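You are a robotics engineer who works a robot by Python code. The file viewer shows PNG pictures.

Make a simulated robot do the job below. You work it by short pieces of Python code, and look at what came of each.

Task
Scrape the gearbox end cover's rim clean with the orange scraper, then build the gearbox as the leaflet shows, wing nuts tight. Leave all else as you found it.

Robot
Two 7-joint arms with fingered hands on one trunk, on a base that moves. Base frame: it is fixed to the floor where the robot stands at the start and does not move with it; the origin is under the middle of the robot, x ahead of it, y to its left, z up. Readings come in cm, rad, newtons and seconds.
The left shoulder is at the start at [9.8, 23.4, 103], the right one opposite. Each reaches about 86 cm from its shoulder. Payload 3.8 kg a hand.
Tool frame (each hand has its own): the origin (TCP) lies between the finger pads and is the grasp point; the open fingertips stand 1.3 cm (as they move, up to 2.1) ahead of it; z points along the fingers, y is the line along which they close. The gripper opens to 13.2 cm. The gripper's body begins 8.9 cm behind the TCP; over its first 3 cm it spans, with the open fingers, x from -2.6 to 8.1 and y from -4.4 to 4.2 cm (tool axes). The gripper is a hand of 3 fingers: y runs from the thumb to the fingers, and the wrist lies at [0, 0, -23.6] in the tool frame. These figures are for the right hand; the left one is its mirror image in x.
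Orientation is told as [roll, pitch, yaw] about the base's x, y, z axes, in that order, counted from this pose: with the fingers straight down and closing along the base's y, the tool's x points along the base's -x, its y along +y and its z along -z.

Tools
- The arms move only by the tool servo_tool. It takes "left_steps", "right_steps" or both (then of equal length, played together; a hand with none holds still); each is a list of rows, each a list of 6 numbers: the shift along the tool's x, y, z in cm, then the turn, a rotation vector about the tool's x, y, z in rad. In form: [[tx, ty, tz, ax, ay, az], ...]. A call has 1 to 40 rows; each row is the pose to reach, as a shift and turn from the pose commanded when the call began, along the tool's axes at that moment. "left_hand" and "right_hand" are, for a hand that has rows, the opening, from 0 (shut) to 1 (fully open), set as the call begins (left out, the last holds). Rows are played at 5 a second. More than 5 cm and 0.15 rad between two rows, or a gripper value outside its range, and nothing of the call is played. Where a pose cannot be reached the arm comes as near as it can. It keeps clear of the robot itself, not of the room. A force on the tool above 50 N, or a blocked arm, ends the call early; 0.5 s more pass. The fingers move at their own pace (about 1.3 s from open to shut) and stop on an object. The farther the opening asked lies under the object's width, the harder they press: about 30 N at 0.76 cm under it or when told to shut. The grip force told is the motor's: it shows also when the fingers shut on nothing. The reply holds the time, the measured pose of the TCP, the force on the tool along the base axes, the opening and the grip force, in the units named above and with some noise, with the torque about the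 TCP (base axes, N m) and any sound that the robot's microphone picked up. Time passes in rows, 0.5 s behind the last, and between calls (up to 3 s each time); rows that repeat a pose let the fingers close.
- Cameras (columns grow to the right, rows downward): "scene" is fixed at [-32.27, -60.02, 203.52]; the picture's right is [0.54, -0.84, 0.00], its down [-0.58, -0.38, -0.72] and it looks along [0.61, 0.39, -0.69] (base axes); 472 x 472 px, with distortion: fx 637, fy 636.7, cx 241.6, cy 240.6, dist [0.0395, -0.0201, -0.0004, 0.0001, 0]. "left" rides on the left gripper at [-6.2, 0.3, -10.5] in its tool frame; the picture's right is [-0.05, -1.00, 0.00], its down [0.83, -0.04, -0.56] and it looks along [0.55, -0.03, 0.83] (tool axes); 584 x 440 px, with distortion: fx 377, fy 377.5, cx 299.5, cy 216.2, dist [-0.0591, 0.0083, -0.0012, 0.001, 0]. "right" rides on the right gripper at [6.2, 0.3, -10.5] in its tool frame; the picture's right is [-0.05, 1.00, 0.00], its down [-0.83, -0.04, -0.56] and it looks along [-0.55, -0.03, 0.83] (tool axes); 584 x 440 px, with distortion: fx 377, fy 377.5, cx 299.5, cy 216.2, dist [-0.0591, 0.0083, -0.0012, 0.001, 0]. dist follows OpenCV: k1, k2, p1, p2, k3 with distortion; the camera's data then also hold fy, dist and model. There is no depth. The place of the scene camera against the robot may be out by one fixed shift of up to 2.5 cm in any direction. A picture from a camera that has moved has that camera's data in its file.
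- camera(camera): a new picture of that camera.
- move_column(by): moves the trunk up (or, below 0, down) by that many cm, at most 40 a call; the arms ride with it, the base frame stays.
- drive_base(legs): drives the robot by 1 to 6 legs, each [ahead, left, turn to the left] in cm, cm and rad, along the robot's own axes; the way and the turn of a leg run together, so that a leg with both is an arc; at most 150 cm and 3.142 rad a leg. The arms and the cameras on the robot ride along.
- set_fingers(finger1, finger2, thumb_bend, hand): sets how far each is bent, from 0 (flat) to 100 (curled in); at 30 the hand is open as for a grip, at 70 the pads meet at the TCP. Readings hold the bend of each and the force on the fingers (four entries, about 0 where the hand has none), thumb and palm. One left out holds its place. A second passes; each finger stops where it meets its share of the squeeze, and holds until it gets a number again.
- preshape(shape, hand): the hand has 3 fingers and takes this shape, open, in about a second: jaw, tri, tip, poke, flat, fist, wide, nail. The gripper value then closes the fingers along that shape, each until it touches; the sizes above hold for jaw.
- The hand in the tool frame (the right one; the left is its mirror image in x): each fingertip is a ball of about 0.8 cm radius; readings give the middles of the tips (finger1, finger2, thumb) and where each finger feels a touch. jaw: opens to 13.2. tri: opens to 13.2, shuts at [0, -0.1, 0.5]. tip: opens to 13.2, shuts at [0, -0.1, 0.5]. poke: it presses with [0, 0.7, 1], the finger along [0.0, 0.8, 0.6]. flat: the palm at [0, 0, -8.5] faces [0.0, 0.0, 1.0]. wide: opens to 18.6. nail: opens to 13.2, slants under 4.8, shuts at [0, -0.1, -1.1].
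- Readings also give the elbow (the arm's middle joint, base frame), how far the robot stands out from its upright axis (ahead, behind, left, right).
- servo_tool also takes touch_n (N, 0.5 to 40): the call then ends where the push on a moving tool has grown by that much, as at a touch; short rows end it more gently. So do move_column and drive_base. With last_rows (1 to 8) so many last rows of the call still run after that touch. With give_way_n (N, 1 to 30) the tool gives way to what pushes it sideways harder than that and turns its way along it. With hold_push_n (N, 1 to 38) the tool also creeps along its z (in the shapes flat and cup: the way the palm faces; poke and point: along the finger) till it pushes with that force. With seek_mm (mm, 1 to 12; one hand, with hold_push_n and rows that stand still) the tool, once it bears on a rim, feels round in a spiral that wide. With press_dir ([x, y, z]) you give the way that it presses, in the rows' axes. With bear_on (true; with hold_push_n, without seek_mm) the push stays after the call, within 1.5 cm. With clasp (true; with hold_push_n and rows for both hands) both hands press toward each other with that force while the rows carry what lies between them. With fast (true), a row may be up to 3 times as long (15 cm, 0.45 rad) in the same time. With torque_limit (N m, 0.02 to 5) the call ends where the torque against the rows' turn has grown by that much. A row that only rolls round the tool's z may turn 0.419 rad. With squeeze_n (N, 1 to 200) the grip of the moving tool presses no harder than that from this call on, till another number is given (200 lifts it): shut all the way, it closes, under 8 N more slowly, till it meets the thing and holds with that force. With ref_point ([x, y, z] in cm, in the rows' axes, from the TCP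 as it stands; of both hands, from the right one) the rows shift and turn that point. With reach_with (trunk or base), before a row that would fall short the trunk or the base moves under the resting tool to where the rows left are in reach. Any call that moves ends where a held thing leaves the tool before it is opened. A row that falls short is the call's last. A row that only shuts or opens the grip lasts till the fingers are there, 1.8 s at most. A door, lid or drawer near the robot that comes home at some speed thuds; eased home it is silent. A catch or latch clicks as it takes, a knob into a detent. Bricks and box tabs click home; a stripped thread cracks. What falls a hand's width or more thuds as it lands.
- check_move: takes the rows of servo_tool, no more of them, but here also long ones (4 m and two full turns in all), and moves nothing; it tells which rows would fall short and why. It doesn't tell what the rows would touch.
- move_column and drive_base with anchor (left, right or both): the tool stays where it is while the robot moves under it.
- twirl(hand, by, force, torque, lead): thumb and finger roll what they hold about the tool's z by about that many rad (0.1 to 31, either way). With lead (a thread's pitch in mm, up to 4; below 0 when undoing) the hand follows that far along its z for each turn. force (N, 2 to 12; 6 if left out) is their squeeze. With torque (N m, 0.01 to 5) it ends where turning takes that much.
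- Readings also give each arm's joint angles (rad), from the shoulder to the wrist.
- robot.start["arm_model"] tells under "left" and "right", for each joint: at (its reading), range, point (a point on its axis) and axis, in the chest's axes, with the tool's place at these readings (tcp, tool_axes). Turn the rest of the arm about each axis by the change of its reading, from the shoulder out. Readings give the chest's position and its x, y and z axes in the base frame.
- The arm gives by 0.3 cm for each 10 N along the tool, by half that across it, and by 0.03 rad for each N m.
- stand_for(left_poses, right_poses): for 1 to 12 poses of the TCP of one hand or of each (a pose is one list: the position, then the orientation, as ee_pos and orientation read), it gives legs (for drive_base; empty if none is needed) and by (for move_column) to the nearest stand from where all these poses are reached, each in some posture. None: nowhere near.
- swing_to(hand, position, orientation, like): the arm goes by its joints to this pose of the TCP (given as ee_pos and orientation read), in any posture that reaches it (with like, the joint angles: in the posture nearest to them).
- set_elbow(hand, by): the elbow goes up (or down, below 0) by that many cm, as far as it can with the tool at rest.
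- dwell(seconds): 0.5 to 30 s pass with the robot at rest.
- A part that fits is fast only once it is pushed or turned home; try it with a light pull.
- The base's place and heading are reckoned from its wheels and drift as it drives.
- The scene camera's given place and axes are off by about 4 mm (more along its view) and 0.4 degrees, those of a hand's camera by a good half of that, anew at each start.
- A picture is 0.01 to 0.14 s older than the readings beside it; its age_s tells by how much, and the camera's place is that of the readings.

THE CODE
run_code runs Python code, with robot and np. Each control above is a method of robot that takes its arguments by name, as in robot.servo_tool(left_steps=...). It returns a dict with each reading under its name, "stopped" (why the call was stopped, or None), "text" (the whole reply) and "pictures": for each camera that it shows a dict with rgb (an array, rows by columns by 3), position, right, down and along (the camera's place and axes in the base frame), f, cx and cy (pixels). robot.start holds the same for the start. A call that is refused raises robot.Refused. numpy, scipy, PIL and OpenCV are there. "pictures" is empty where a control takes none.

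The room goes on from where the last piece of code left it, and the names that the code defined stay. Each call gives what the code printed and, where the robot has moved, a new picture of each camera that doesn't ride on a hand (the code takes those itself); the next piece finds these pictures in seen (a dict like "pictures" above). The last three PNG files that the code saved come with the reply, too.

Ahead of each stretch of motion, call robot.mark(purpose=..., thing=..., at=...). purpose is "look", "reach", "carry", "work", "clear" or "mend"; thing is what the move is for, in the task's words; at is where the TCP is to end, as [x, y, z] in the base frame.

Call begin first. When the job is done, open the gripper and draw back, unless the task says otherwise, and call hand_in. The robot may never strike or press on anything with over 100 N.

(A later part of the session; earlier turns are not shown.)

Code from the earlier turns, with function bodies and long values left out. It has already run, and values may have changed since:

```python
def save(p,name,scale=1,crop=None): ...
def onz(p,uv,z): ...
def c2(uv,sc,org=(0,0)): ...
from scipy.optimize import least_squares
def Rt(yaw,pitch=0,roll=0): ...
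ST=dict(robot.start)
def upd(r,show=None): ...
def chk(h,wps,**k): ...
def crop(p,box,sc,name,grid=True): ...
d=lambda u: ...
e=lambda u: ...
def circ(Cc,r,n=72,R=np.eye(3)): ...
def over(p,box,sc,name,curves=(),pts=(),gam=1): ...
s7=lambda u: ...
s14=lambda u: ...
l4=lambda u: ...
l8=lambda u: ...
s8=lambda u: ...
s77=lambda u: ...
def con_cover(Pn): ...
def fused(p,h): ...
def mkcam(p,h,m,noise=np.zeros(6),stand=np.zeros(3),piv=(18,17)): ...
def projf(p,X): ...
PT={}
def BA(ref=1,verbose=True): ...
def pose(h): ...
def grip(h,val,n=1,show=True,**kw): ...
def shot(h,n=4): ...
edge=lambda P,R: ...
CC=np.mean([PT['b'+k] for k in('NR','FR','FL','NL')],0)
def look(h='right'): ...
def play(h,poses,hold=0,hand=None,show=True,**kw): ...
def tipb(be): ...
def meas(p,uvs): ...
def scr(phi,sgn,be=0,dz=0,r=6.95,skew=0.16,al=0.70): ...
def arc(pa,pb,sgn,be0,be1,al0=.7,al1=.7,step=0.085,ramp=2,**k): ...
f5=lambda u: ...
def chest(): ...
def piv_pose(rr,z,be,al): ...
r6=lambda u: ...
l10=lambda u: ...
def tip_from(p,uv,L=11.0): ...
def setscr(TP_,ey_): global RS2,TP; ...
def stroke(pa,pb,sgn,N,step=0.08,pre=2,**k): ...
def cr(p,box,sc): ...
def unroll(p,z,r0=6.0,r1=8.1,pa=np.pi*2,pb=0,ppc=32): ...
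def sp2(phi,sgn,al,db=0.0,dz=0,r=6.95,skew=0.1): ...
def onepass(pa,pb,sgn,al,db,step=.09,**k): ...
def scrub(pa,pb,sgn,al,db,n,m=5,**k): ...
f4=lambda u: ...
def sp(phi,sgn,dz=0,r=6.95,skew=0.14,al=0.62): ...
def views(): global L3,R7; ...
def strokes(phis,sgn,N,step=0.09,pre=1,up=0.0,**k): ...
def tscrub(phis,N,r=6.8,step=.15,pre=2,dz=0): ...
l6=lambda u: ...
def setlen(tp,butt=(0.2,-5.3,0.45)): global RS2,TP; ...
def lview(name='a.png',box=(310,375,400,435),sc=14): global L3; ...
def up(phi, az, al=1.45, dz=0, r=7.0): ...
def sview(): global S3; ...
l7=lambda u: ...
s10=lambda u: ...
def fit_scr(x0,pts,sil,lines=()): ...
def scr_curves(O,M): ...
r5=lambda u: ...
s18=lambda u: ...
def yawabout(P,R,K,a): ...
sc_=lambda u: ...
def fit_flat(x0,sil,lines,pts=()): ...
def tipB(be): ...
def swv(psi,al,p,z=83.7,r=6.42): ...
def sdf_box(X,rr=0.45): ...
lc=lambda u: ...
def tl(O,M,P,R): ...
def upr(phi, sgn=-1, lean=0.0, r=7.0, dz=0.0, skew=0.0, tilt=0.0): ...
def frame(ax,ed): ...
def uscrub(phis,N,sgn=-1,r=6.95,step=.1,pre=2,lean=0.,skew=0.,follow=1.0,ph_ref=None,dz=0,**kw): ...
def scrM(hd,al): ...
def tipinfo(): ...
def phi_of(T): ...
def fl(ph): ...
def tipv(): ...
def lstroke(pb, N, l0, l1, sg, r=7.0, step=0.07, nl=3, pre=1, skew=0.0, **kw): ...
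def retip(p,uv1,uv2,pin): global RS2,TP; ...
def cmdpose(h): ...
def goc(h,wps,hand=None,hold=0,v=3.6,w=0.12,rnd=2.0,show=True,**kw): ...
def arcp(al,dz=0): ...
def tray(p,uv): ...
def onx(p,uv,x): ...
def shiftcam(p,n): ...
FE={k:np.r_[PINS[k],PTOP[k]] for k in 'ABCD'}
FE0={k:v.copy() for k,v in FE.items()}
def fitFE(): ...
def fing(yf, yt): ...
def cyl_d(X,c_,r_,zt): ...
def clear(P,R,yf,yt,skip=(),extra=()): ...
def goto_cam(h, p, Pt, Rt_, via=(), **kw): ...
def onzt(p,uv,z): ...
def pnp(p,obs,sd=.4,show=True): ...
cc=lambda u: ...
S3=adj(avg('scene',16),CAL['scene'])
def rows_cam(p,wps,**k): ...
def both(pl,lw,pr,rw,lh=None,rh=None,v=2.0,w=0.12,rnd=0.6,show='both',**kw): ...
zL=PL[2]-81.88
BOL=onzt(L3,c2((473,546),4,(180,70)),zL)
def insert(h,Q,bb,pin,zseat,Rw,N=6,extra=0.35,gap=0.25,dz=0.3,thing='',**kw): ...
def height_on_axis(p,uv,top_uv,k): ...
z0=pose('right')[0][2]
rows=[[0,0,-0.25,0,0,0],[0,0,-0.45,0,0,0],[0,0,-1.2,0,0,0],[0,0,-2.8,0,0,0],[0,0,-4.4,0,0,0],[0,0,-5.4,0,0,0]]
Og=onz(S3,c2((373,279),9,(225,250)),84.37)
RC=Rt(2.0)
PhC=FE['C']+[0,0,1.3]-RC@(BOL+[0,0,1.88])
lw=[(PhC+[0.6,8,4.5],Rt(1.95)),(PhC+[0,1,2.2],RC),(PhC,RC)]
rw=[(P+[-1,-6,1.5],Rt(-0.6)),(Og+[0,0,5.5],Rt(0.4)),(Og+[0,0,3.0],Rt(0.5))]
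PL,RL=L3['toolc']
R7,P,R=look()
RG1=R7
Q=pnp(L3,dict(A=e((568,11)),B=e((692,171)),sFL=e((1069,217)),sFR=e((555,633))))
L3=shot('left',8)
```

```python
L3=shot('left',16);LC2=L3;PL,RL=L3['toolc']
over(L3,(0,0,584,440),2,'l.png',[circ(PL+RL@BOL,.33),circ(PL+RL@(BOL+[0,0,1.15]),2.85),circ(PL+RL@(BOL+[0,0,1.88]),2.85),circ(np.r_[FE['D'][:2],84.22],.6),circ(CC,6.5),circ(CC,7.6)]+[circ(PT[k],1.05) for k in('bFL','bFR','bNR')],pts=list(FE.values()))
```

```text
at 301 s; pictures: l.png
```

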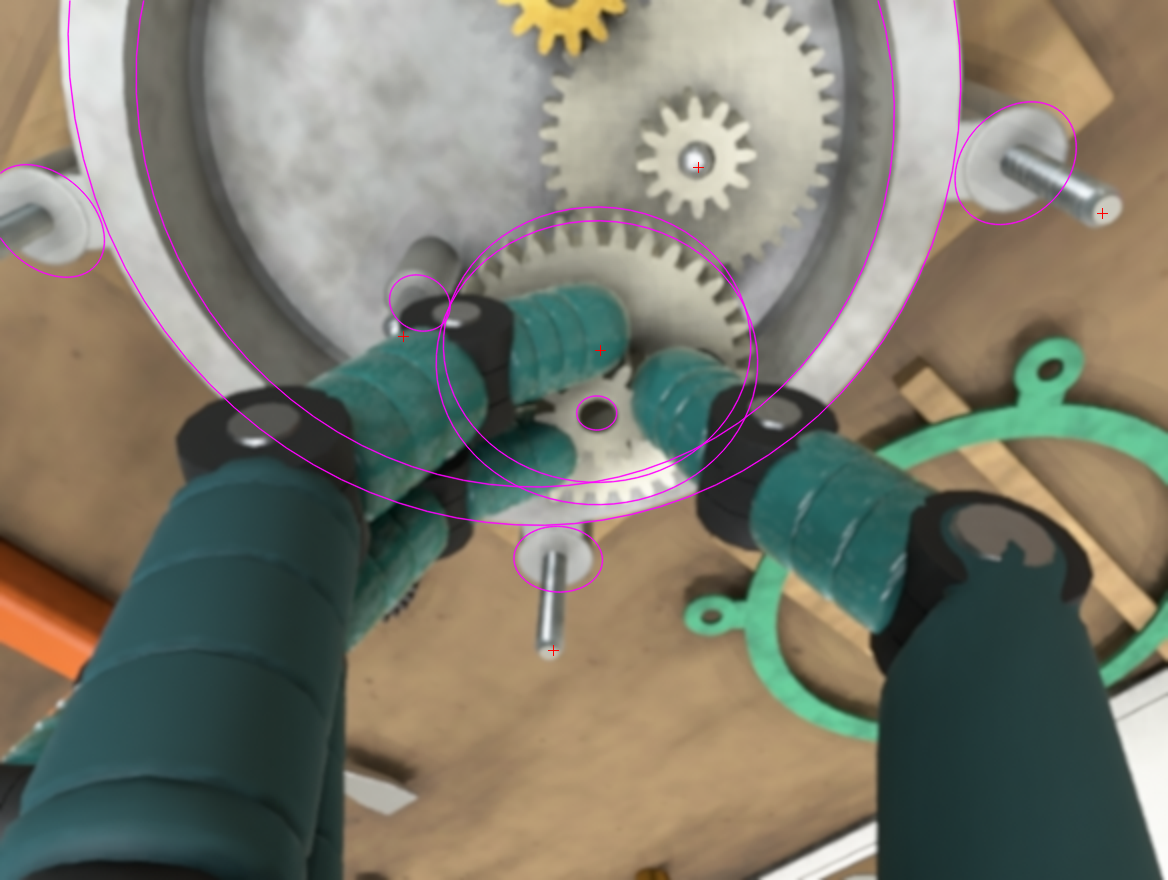

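```python
for k in('bFL','bFR','bNR','bNL'): FE[k]=PT[k].copy();FE0[k]=PT[k].copy()
def pnp(p,obs,sd=.4,show=True,pr=(.15,.15,.15,.003,.003,.003)):
    def f(n):
        q=shiftcam(p,n);return np.r_[n/np.array(pr),np.concatenate([(projf(q,FE[k])-uv)/sd for k,uv in obs.items()])]
    s=least_squares(f,np.zeros(6),loss='soft_l1',f_scale=2)
    if show: print('pnp',s.x.round(3),'res px',(s.fun[6:]*sd).round(1))
    return shiftcam(p,s.x)
Q=pnp(L3,dict(B=e((696,159)),D=e((396,327)),sFL=e((1108,206)),sFR=e((549,652)),bFL=e((1017,160)),bFR=e((555,556))))
P,R=Q['toolc'];bo=onzt(L3,c2((476,551),4,(180,70)),zL);print(bo,BOL);B0=P+R@(bo+[0,0,1.88]);print(B0-FE['C'],R.T@(FE['C']-B0))
over(Q,(0,0,584,440),2,'l.png',[circ(P+R@bo,.33),circ(np.r_[FE['D'][:2],84.22],.6),circ(CC,6.5),circ(CC,7.6)]+[circ(PT[k],1.0) for k in('bFL','bFR','bNR')],pts=list(FE.values()))
```

```text
pnp [ 0.137 -0.12  -0.135 -0.001  0.     0.004] res px [ 0.3  0.2  0.5  1.4 -0.4 -0.1 -0.4 -1.5  0.6 -0.8 -0.7  1. ]
[0.168 0.171 0.203] [0.121 0.198 0.203]
[ 0.15  -0.234  0.142] [-0.274  0.038  0.143]
at 301 s; pictures: l.png
```

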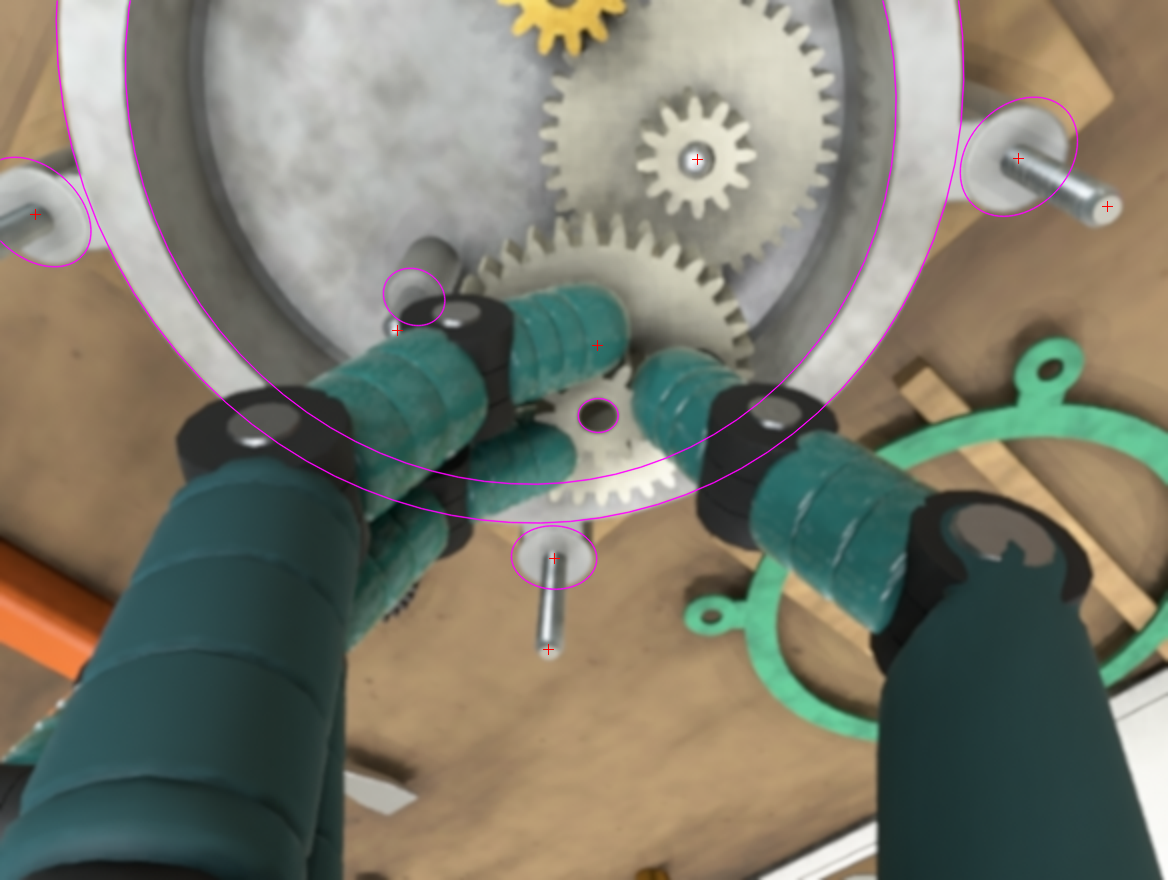

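```python
rows=[[-0.12,0.02,-0.12,0,0,0],[-0.26,0.04,-0.08,0,0,0]]+[[-0.26,0.04,z,0,0,0] for z in np.arange(0.15,2.65,0.3)]
r=upd(robot.servo_tool(left_steps=rows,touch_n=6),'left')
L3=shot('left',8);crop(L3,(180,70,420,310),4,'l.png');P2,R2=L3['toolc'];print(P2+R2@(bo+[0,0,1.88]))
```

```text
t 303.9 stopped: stopped in row 11 (left hand): the force on the tool changed by as much as was asked; the commanded pose now lies on the row's line, as far along as the tool got
  left P [64.5, 7.2, 85.57] o [-0.005, -0.003, 2.002] F [0.5, -0.8, 0.2] T [-0.02, -0.02, 0.03] open 0.77 grip 13.0 ff [2.3, 11.4, 0.0, 0.0, 12.3, 0.0] 
    tips [[-1.18, 0.51, 0.44], [1.21, 1.16, 0.44], [0.05, -1.29, 0.27]] q [2.203, 0.782, -1.386, 1.751, -1.391, 1.532, 2.112] el [65.01, 37.51, 109.86]
  | left joints allow a turn about the tool's z of: [5.061, -0.873]
  | stopped in row 11 (left hand): the force on the tool changed by as much as was asked; the commanded pose now lies on the row's line, as far along as the tool got
[64.506  7.029 83.53 ]
at 304 s; pictures: scene, l.png
```

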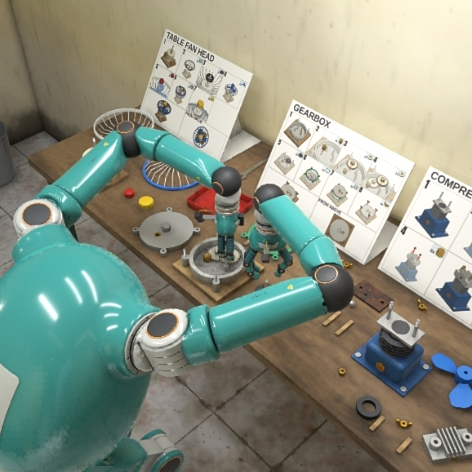

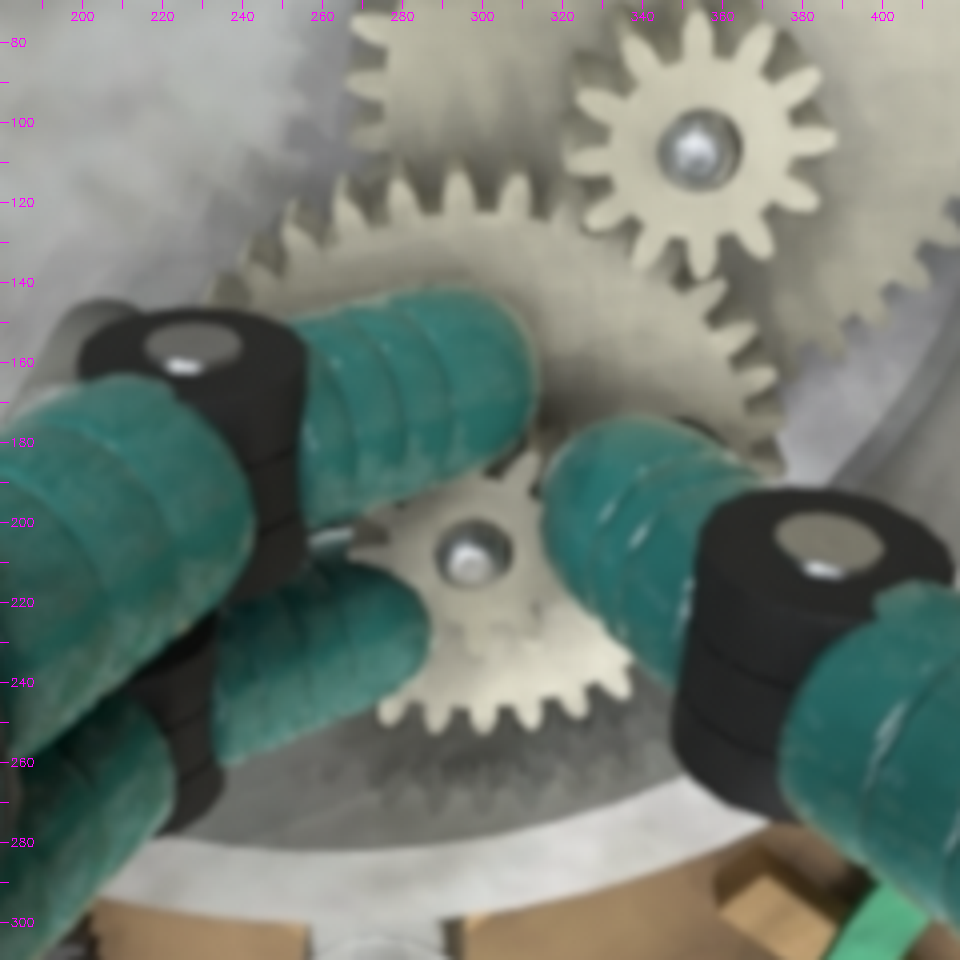

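```python
Og=onz(RG1,e((603,300)),84.37);print(Og)
crop(RG1,(235,45,375,185),7,'a.png')
over(RG1,(235,45,375,185),7,'b.png',[circ(Og,.45),circ(np.r_[Og[:2],81.9],1.05),circ(np.r_[Og[:2],81.9],.6),circ(np.r_[Og[:2],80.75],1.05),circ(np.r_[Og[:2],80.75],2.85),circ(np.r_[Og[:2],80.0],2.85)])
```

```text
[61.863 -6.15  84.37 ]
at 304 s; pictures: a.png, b.png
```

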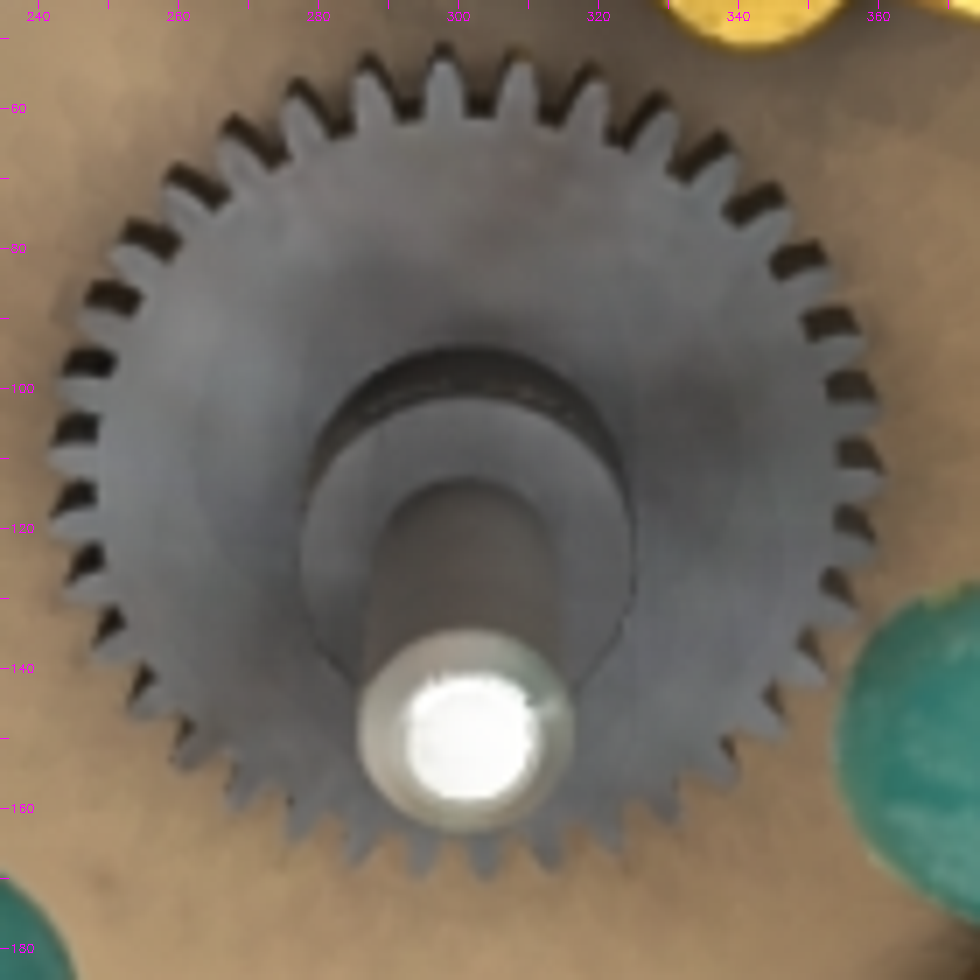

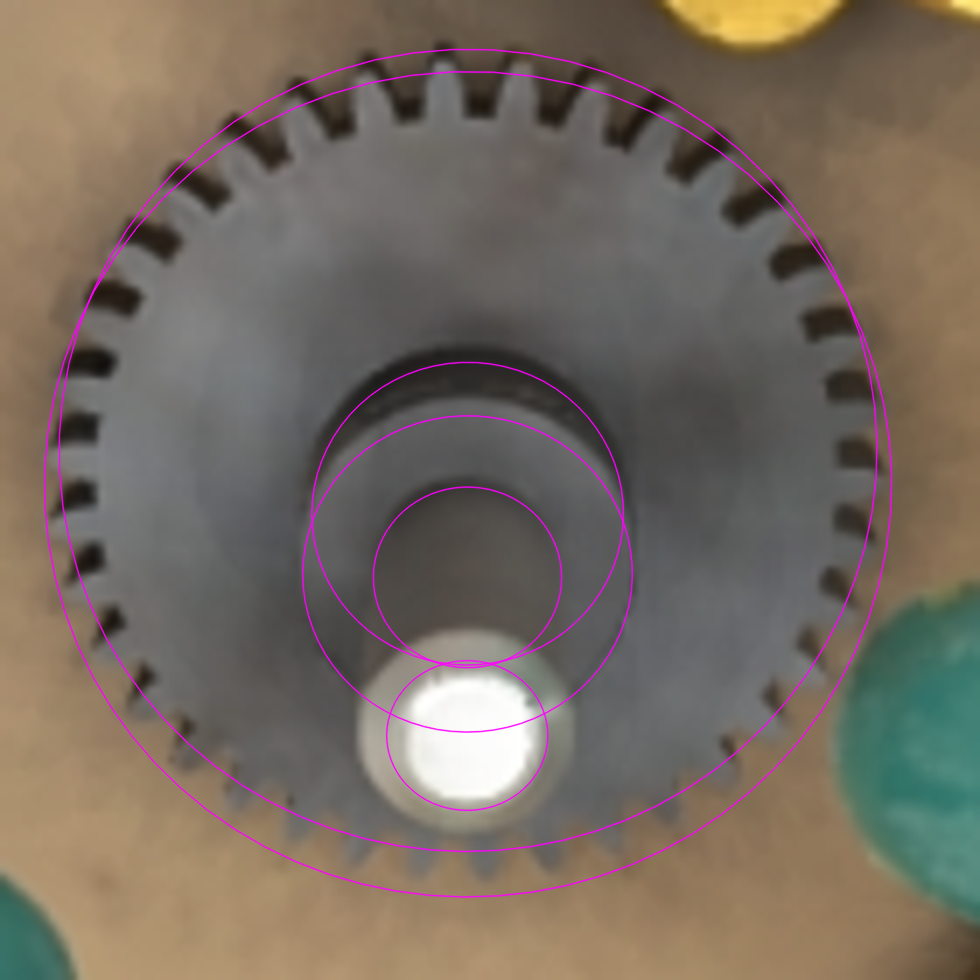

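```python
PL,RL=L3['toolc'];R7,P,R=look()
Og=Og+0.09*R[:,0];RO=Rt(0.5);GO=np.r_[Og[:2],81.95]-0.2*RO[:,1]
lw=[(PL+[0,0,0.3],RL),(PL+[0,0,5],RL),(np.array([65.5,18,94.]),Rt(1.6)),(np.array([66.0,29,95.]),Rt(1.3))]
n=13
lr=[[0,0,-0.05,0,0,0]]+rows_cam(L3,lw,v=3.4,w=.12,rnd=1.0);rr=rows_cam(R7,[(GO+[0,0,2],RO),(GO,RO)],v=1.0,rnd=.5,n=len(lr))
if len(rr)>len(lr): lr+=[lr[-1]]*(len(rr)-len(lr))
robot.mark(purpose='reach',thing='output gear',at=GO.tolist())
r=upd(robot.servo_tool(left_steps=lr,right_steps=rr,left_hand=0.14,right_hand=0.25),'both')
R7,P,R=look();print('gear in tool',R.T@(Og-P));over(R7,(180,70,420,310),4,'r.png',[circ(np.r_[Og[:2],81.75],1.08),circ(np.r_[Og[:2],80.7],2.85),circ(np.r_[Og[:2],84.55],.4)])
L3=shot('left',8);over(L3,(200,260,420,440),5,'l.png',pts=[FE[k] for k in 'ABCD'])
```

```text
t 306.8 stopped: None
  left P [65.81, 29.14, 95.05] o [-0.001, 0.009, 1.296] F [-0.7, -0.1, 0.7] T [0.02, 0.0, 0.01] open 1.87 grip 0.1 ff [0.0, 0.0, 0.1, 0.1, 0.1, 0.0] 
    tips [[-1.14, 1.67, 0.48], [1.22, 1.81, 0.56], [-0.02, -1.77, 0.37]] q [2.122, 1.461, -1.127, 2.063, -1.194, 1.738, 1.098] el [57.55, 57.29, 112.53]
  right P [62.06, -6.32, 82.13] o [-0.001, 0.002, 0.499] F [-1.4, 0.2, 2.6] T [0.04, 0.02, -0.01] open 3.43 grip 0.2 ff [0.1, 2.4, 0.0, 0.0, 0.0, 0.1] 
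    tips [[1.1, 2.6, 0.45], [-1.25, 2.45, 0.45], [0.05, -2.62, 0.36]] q [2.122, 1.129, -1.478, 1.946, 1.716, -1.428, -1.028] el [44.37, -30.2, 109.69]
  | left joints allow a turn about the tool's z of: [4.189, -1.92]
  | right joints allow a turn about the tool's z of: [4.014, -1.92]
gear in tool [ 0.168  0.246 -2.194]
at 307 s; pictures: scene, r.png, l.png
```

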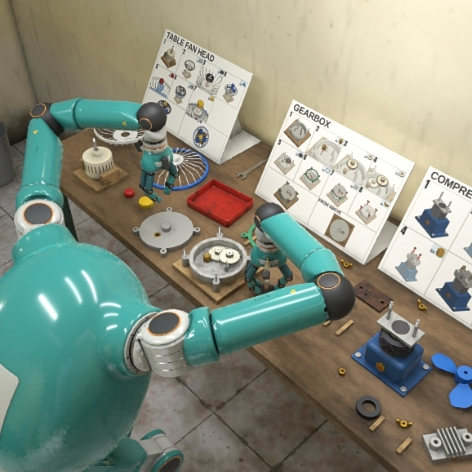

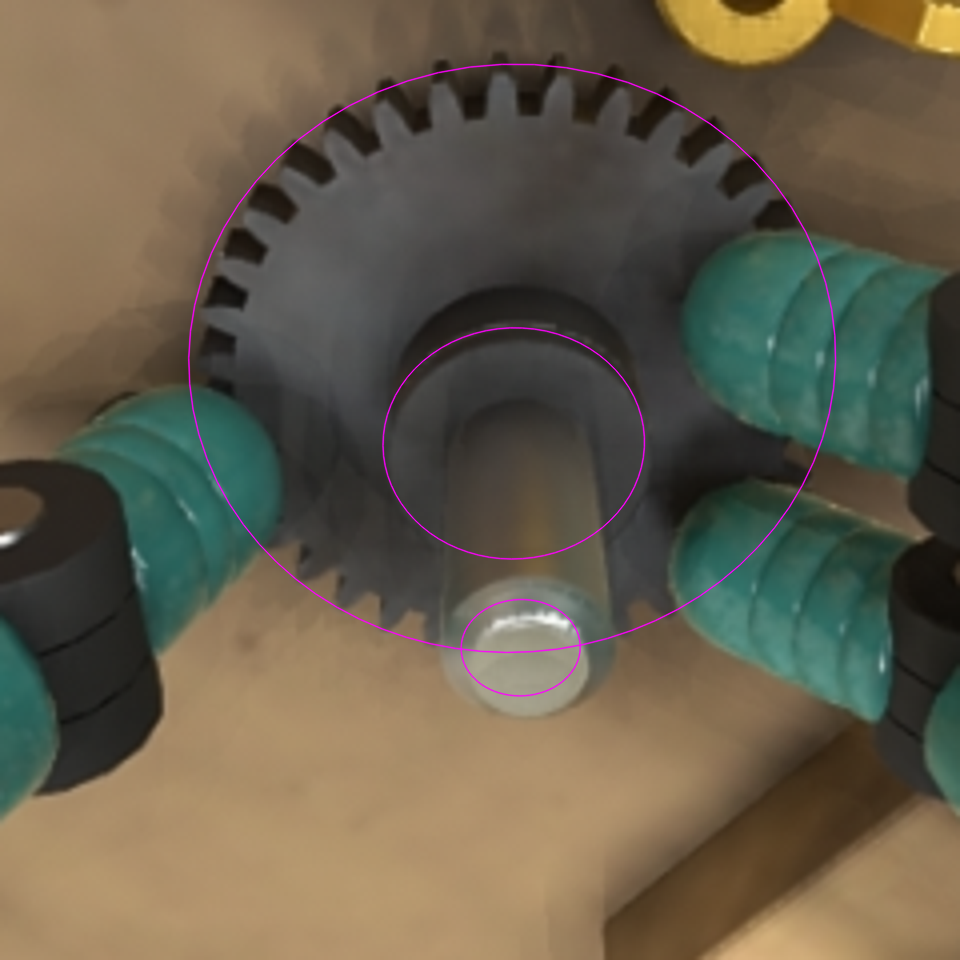

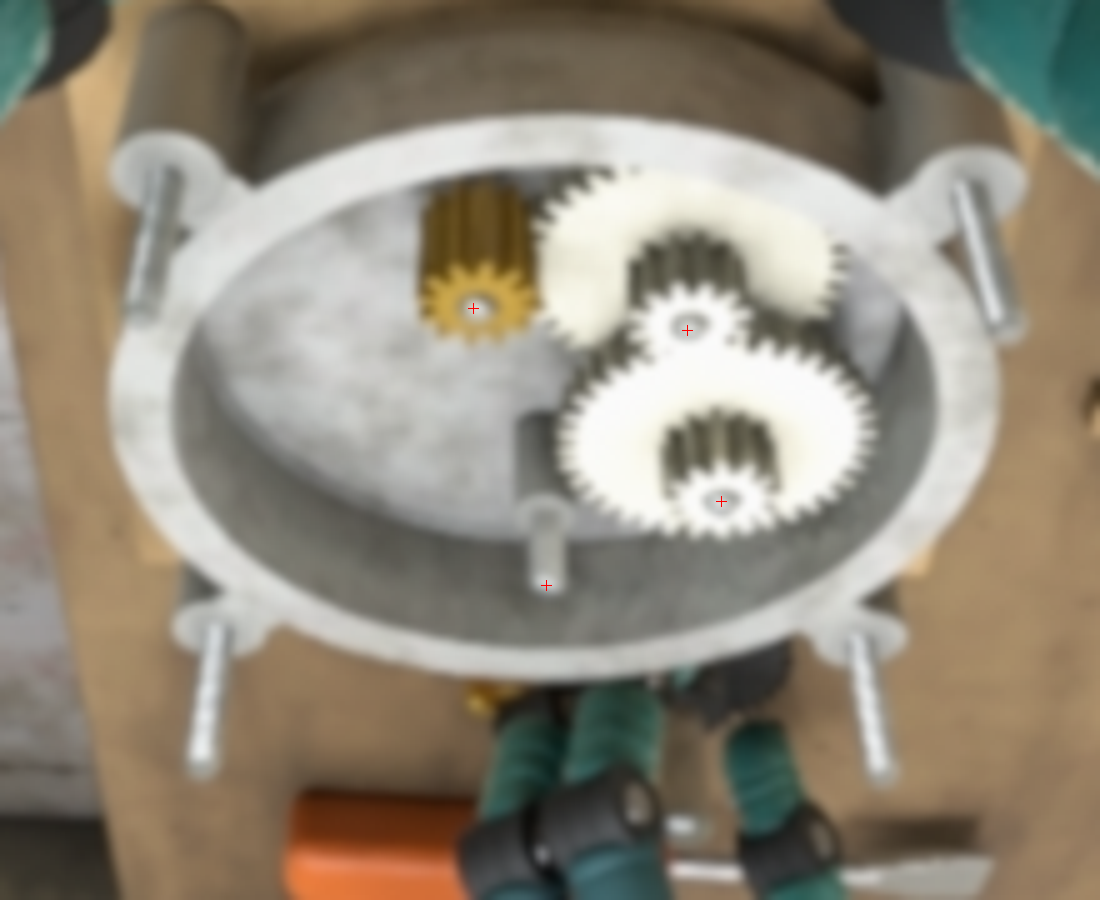

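```python
r=upd(robot.servo_tool(right_steps=[[0.05,0.05,-0.06,0,0,0]]*7,right_hand=0.0,squeeze_n=13),'right');print(ST['right_touch'])
R7,P,R=look();crop(R7,(180,70,420,310),4,'r.png');print(P)
```

```text
t 309.3 stopped: None
  right P [61.99, -6.3, 82.1] o [-0.003, 0.003, 0.499] F [-0.3, 0.6, -0.2] T [0.03, 0.01, 0.02] open 1.55 grip 13.6 ff [6.0, 6.0, 0.0, 0.1, 10.7, 0.1] 
    tips [[1.23, 1.48, 0.54], [-1.18, 1.32, 0.48], [-0.02, -1.47, 0.27]] q [2.122, 1.129, -1.478, 1.953, 1.716, -1.428, -1.023] el [44.37, -30.2, 109.69]
  | right joints allow a turn about the tool's z of: [4.014, -1.92]
[[0.67, 1.13, 0.46], [-0.76, 0.88, 0.46], [0.03, -0.94, 0.3]]
[61.927 -6.332 82.157]
at 309 s; pictures: scene, r.png
```

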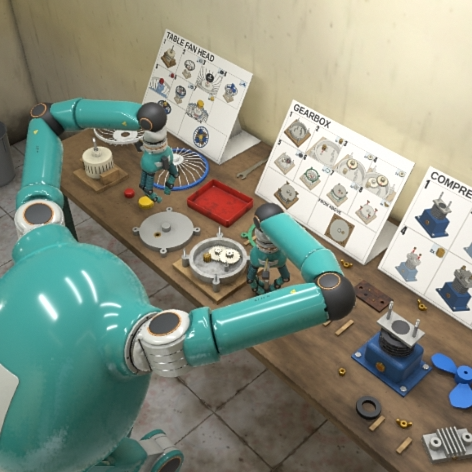

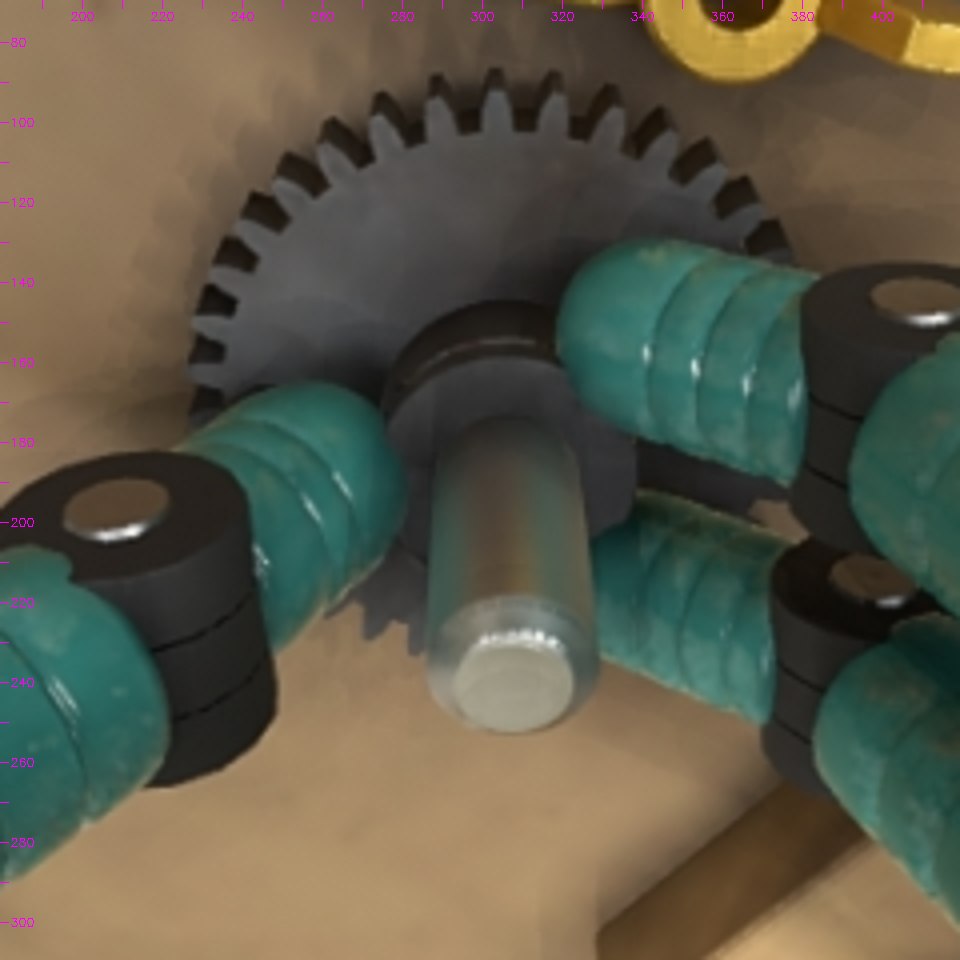

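```python
cc=lambda u:c2(u,4,(180,70))
zt=P[2]-80.0
def circ_res(p,c_,n_,rad,uv):
    o,d_=tray(p,uv);X=o+d_*((c_-o)@n_)/(d_@n_);return np.linalg.norm(X-c_)-rad
def fit_out(p,top,hub,teeth,zt):
    def f(x):
        n_=np.array([x[2],x[3],-1.]);n_/=np.linalg.norm(n_);B0=np.array([x[0],x[1],zt]);P,R=p['toolc']
        r_=list((projf(p,P+R@(B0+n_*x[4]))-top)/.4)+[circ_res(p,B0+n_*x[5],n_,x[6],u)/.015 for u in hub]+[circ_res(p,B0+n_*x[7],n_,2.85,u)/.02 for u in teeth]
        return np.r_[r_,x[2]/.01,x[3]/.01,(x[4]-4.55)/.1,(x[5]-1.8)/.1,(x[7]-.72)/.08]
    s=least_squares(f,[0,.2,0,0,4.55,1.8,1.08,.72]);print(s.x.round(3),s.fun.round(1));return s.x
xo=fit_out(R7,cc((514,686)),[cc(u) for u in[(510,356),(420,392),(637,470),(390,440)]],[cc(u) for u in[(497,90),(372,118),(272,186),(192,323),(611,106),(713,168),(372,638)]],zt)
BBO=np.array([xo[0],xo[1],zt])
RD=Rt(0.1);PhD=FE['D']+[0,0,1.2]-RD@BBO
robot.mark(purpose='carry',thing='output gear',at=(PhD-[0,0,2.7]).tolist())
r=goto_cam('right',R7,PhD,RD,via=[(P+[0,0,5],R),(P+[-0.3,2,7.8],Rt(0.4)),(PhD+[0,-1.5,1.0],RD)],v=3.0,w=0.12,rnd=1.0)
R7,P,R=look();B0=P+R@BBO;print(P-PhD,ST['right_touch'])
over(R7,(0,0,584,440),2,'r.png',[circ(P+R@(BBO-[0,0,xo[7]]),2.85),circ(P+R@(BBO-[0,0,xo[4]]),.38),circ(CC,6.5),circ(CC,7.6)],pts=[FE[k] for k in FE if k!='A0'])
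```

```text
[-0.056  0.208 -0.007 -0.002  4.605  1.73   1.055  0.627] [ 0.4 -0.1  1.2 -0.6  1.  -1.6  0.7  0.6  0.2  1.1  0.  -3.5 -0.8 -0.7 -0.2  0.6 -0.7 -1.2]
t 311.5 stopped: None
  right P [60.79, 5.28, 89.02] o [0.005, 0.001, 0.099] F [0.5, -0.9, -2.4] T [-0.04, 0.01, 0.04] open 1.54 grip 12.8 ff [5.9, 6.3, 0.0, 0.0, 10.1, 0.0] 
    tips [[1.23, 1.48, 0.54], [-1.18, 1.32, 0.48], [-0.02, -1.47, 0.27]] q [2.32, 0.867, -1.442, 1.878, 1.868, -1.485, -0.401] el [49.43, -22.44, 114.27]
  | right joints allow a turn about the tool's z of: [3.665, -2.618]
[-0.3   -0.061 -0.012] [[0.77, 1.04, 0.52], [-0.81, 0.88, 0.55], [-0.03, -0.92, 0.36]]
at 312 s; pictures: scene, r.png
```

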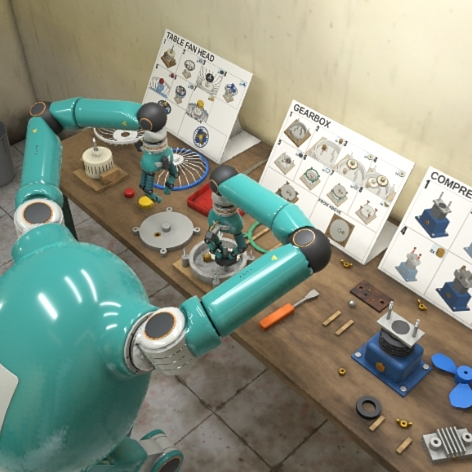

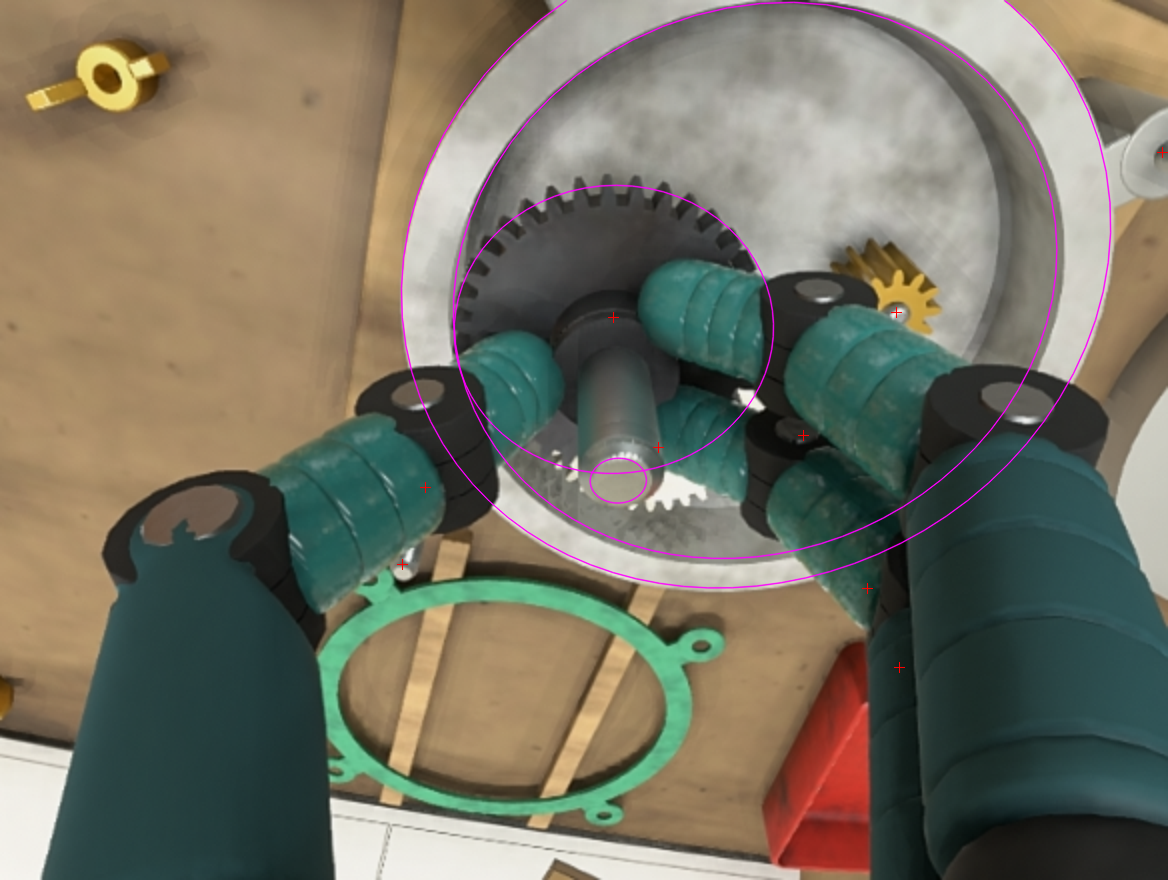

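```python
from scipy.ndimage import map_coordinates,gaussian_filter
def rim_edges(p,cen,rad,phis,span=.3,sign=-1):
    g=gaussian_filter(p['rgb'][...,2].astype(float),0.6);out=[]
    for ph in phis:
        rr=np.linspace(rad-span,rad+span,61);X=cen+np.outer(rr,[np.cos(ph),np.sin(ph),0]);uv=projf(p,X)
        if uv.min()<2 or uv[:,0].max()>581 or uv[:,1].max()>437: continue
        col=np.array([map_coordinates(p['rgb'][...,k].astype(float),uv.T[::-1],order=1) for k in range(3)]).T
        if (col[:,1]-col[:,0]).max()>14: continue
        gr=sign*np.gradient(map_coordinates(g,uv.T[::-1],order=3));i=gr.argmax()
        if 3<i<57 and gr[i]>1.5: out.append(uv[i])
    return out
def pnp2(p,obs,edges,cen=None,rad=7.6,sd=.4,pr=(.15,.15,.12,.003,.003,.003)):
    cen=CC if cen is None else cen
    def f(x):
        q=shiftcam(p,x[:6]);r_=[x[:6]/np.array(pr),[(x[6]-rad)/.04]]+[(projf(q,FE[k])-uv)/sd for k,uv in obs.items()]
        r_.append([(np.linalg.norm((onz(q,uv,cen[2])-cen)[:2])-x[6])/.04 for uv in edges]);return np.concatenate(r_)
    s=least_squares(f,np.r_[np.zeros(6),rad],loss='soft_l1',f_scale=1.5);print('pnp',s.x.round(3),'res',s.fun[7:].round(1));return shiftcam(p,s.x[:6])
ed=rim_edges(R7,CC,7.6,np.arange(0,6.28,.2));print(len(ed))
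Q=pnp2(R7,dict(A=e((898,315)),sFR=e((403,570))),ed)
r=insert('right',Q,BBO,FE['D'],84.22,RD,thing='output gear',extra=0.5)
R7,P,R=look();save(R7,'r.png',2);L3=shot('left',8);save(L3,'l.png',5,(200,260,420,440))
```

```text
18
pnp [-0.036 -0.031 -0.119  0.003  0.    -0.002  7.605] res [-0.1  0.4 -0.1 -0.3  0.3 -0.3 -5.1  0.3  0.4  0.3  0.2  0.1 -0.5 -0.2 -0.3 -0.4 -0.2  4.   0.1 -0.1  0.4 -0.1]
offset [-0.338 -0.072  1.07 ]
t 313.3 stopped: stopped in row 7 (right hand): the force on the tool changed by as much as was asked; the commanded pose now lies on the row's line, as far along as the tool got
  right P [61.27, 5.47, 87.71] o [-0.001, -0.001, 0.099] F [-2.8, 0.5, -2.7] T [0.02, 0.02, 0.0] open 1.56 grip 12.9 ff [8.2, 6.0, 0.0, 0.0, 10.2, 0.0] 
    tips [[1.22, 1.44, 0.37], [-1.22, 1.33, 0.56], [-0.02, -1.47, 0.27]] q [2.299, 0.848, -1.452, 1.864, 1.836, -1.477, -0.401] el [49.7, -22.01, 113.28]
  | right joints allow a turn about the tool's z of: [3.84, -2.618]
  | stopped in row 7 (right hand): the force on the tool changed by as much as was asked; the commanded pose now lies on the row's line, as far along as the tool got
bottom now [61.381  5.727 85.604] []
at 313 s; pictures: scene, r.png, l.png
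```

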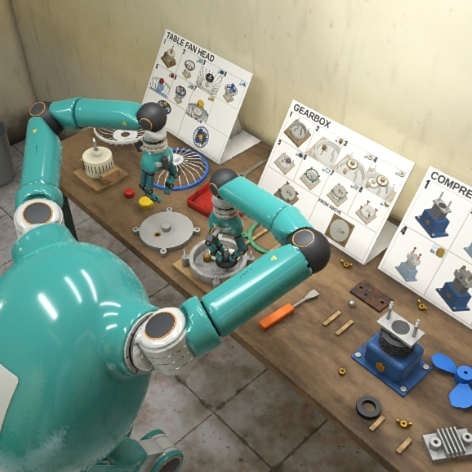

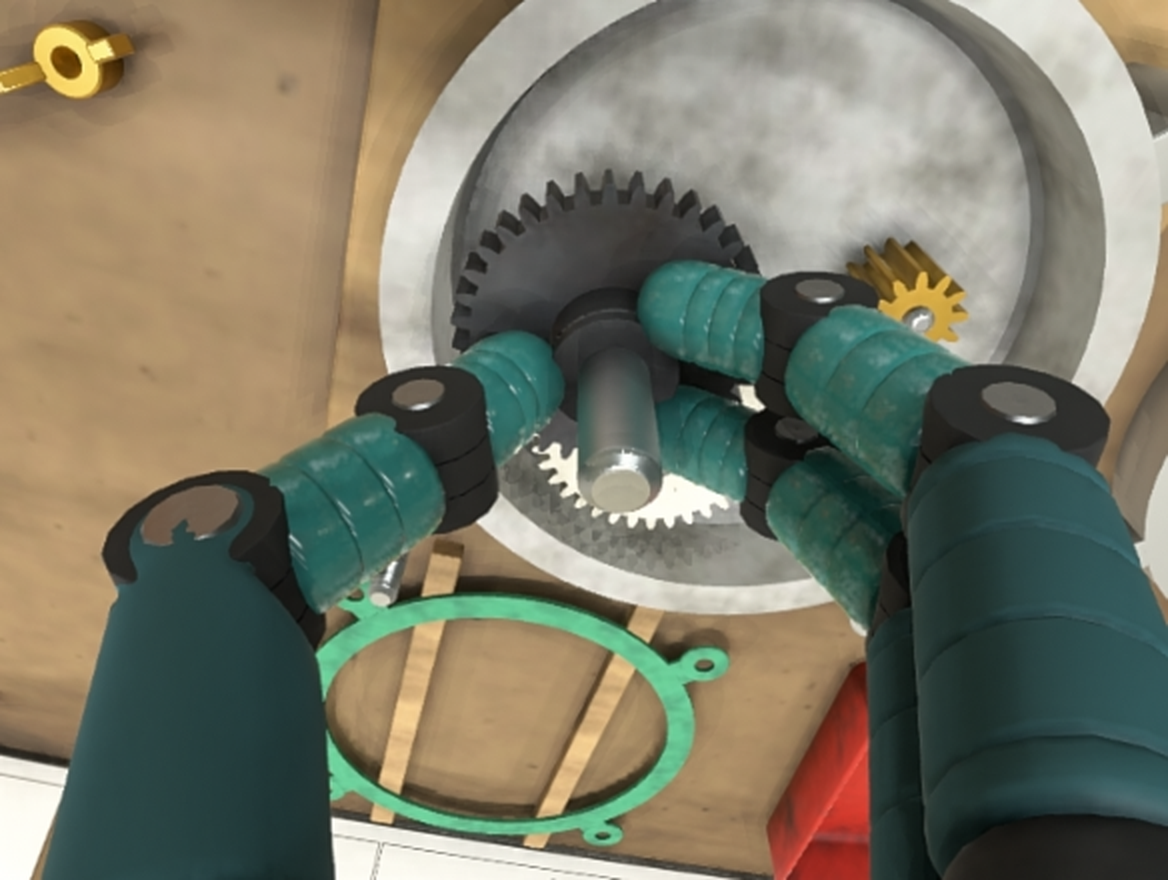

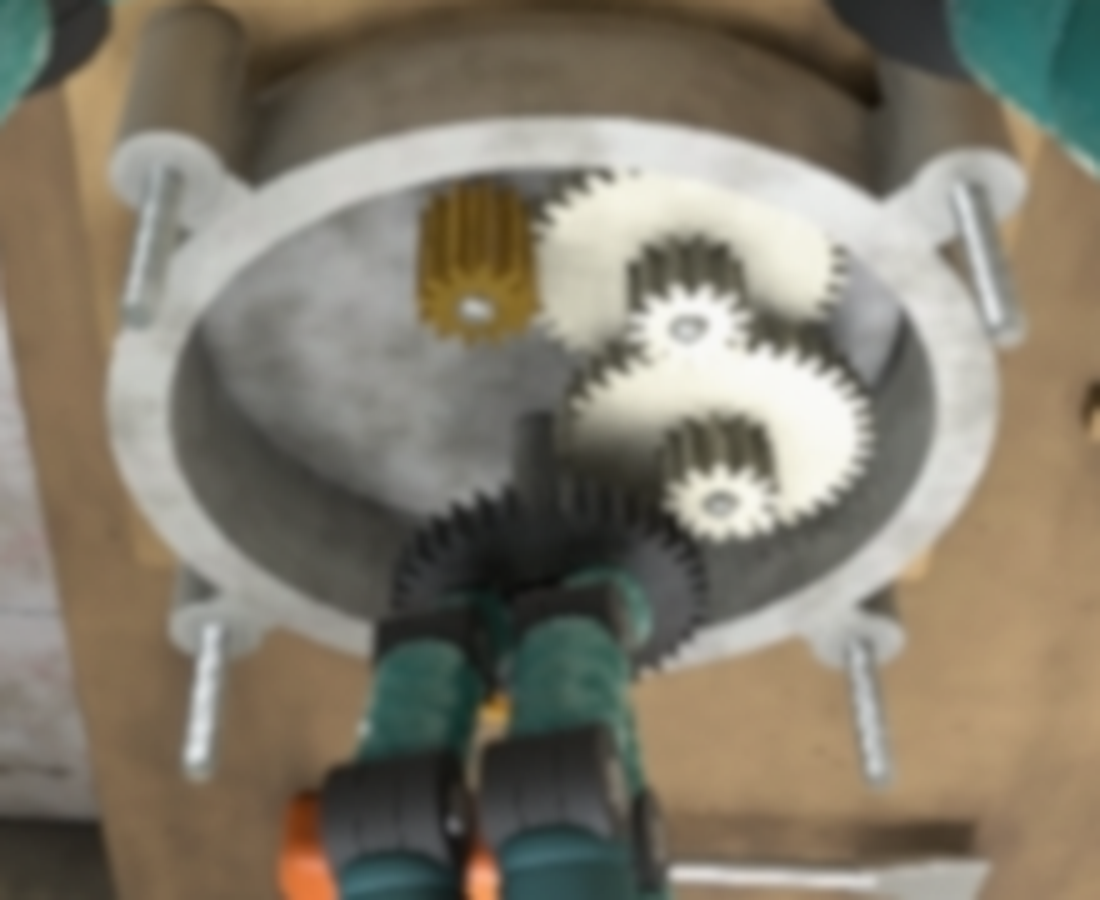

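```python
d_=R.T@np.array([-0.17,-0.06,0])
rows=[[d_[0],d_[1],0,0,0,0]]+[[d_[0],d_[1],z,0,0,0] for z in np.arange(0.25,1.9,0.3)]
r=upd(robot.servo_tool(right_steps=rows,touch_n=7),'right')
R7,P,R=look();print(P+R@BBO);save(R7,'r.png',2);L3=shot('left',8);save(L3,'l.png',5,(200,260,420,440))
```

```text
t 315.5 stopped: stopped in row 7 (right hand): the force on the tool changed by as much as was asked; the commanded pose now lies on the row's line, as far along as the tool got
  right P [61.23, 5.5, 86.51] o [-0.001, -0.002, 0.099] F [-0.1, -0.9, 0.7] T [0.02, 0.0, -0.01] open 1.58 grip 12.7 ff [7.2, 7.4, 0.0, 0.0, 11.4, 0.1] 
    tips [[1.22, 1.44, 0.37], [-1.22, 1.33, 0.39], [-0.02, -1.47, 0.27]] q [2.276, 0.846, -1.459, 1.881, 1.808, -1.459, -0.389] el [49.74, -22.4, 112.92]
  | right joints allow a turn about the tool's z of: [3.491, -2.618]
  | stopped in row 7 (right hand): the force on the tool changed by as much as was asked; the commanded pose now lies on the row's line, as far along as the tool got
[61.321  5.686 84.411]
at 315 s; pictures: scene, r.png, l.png
```

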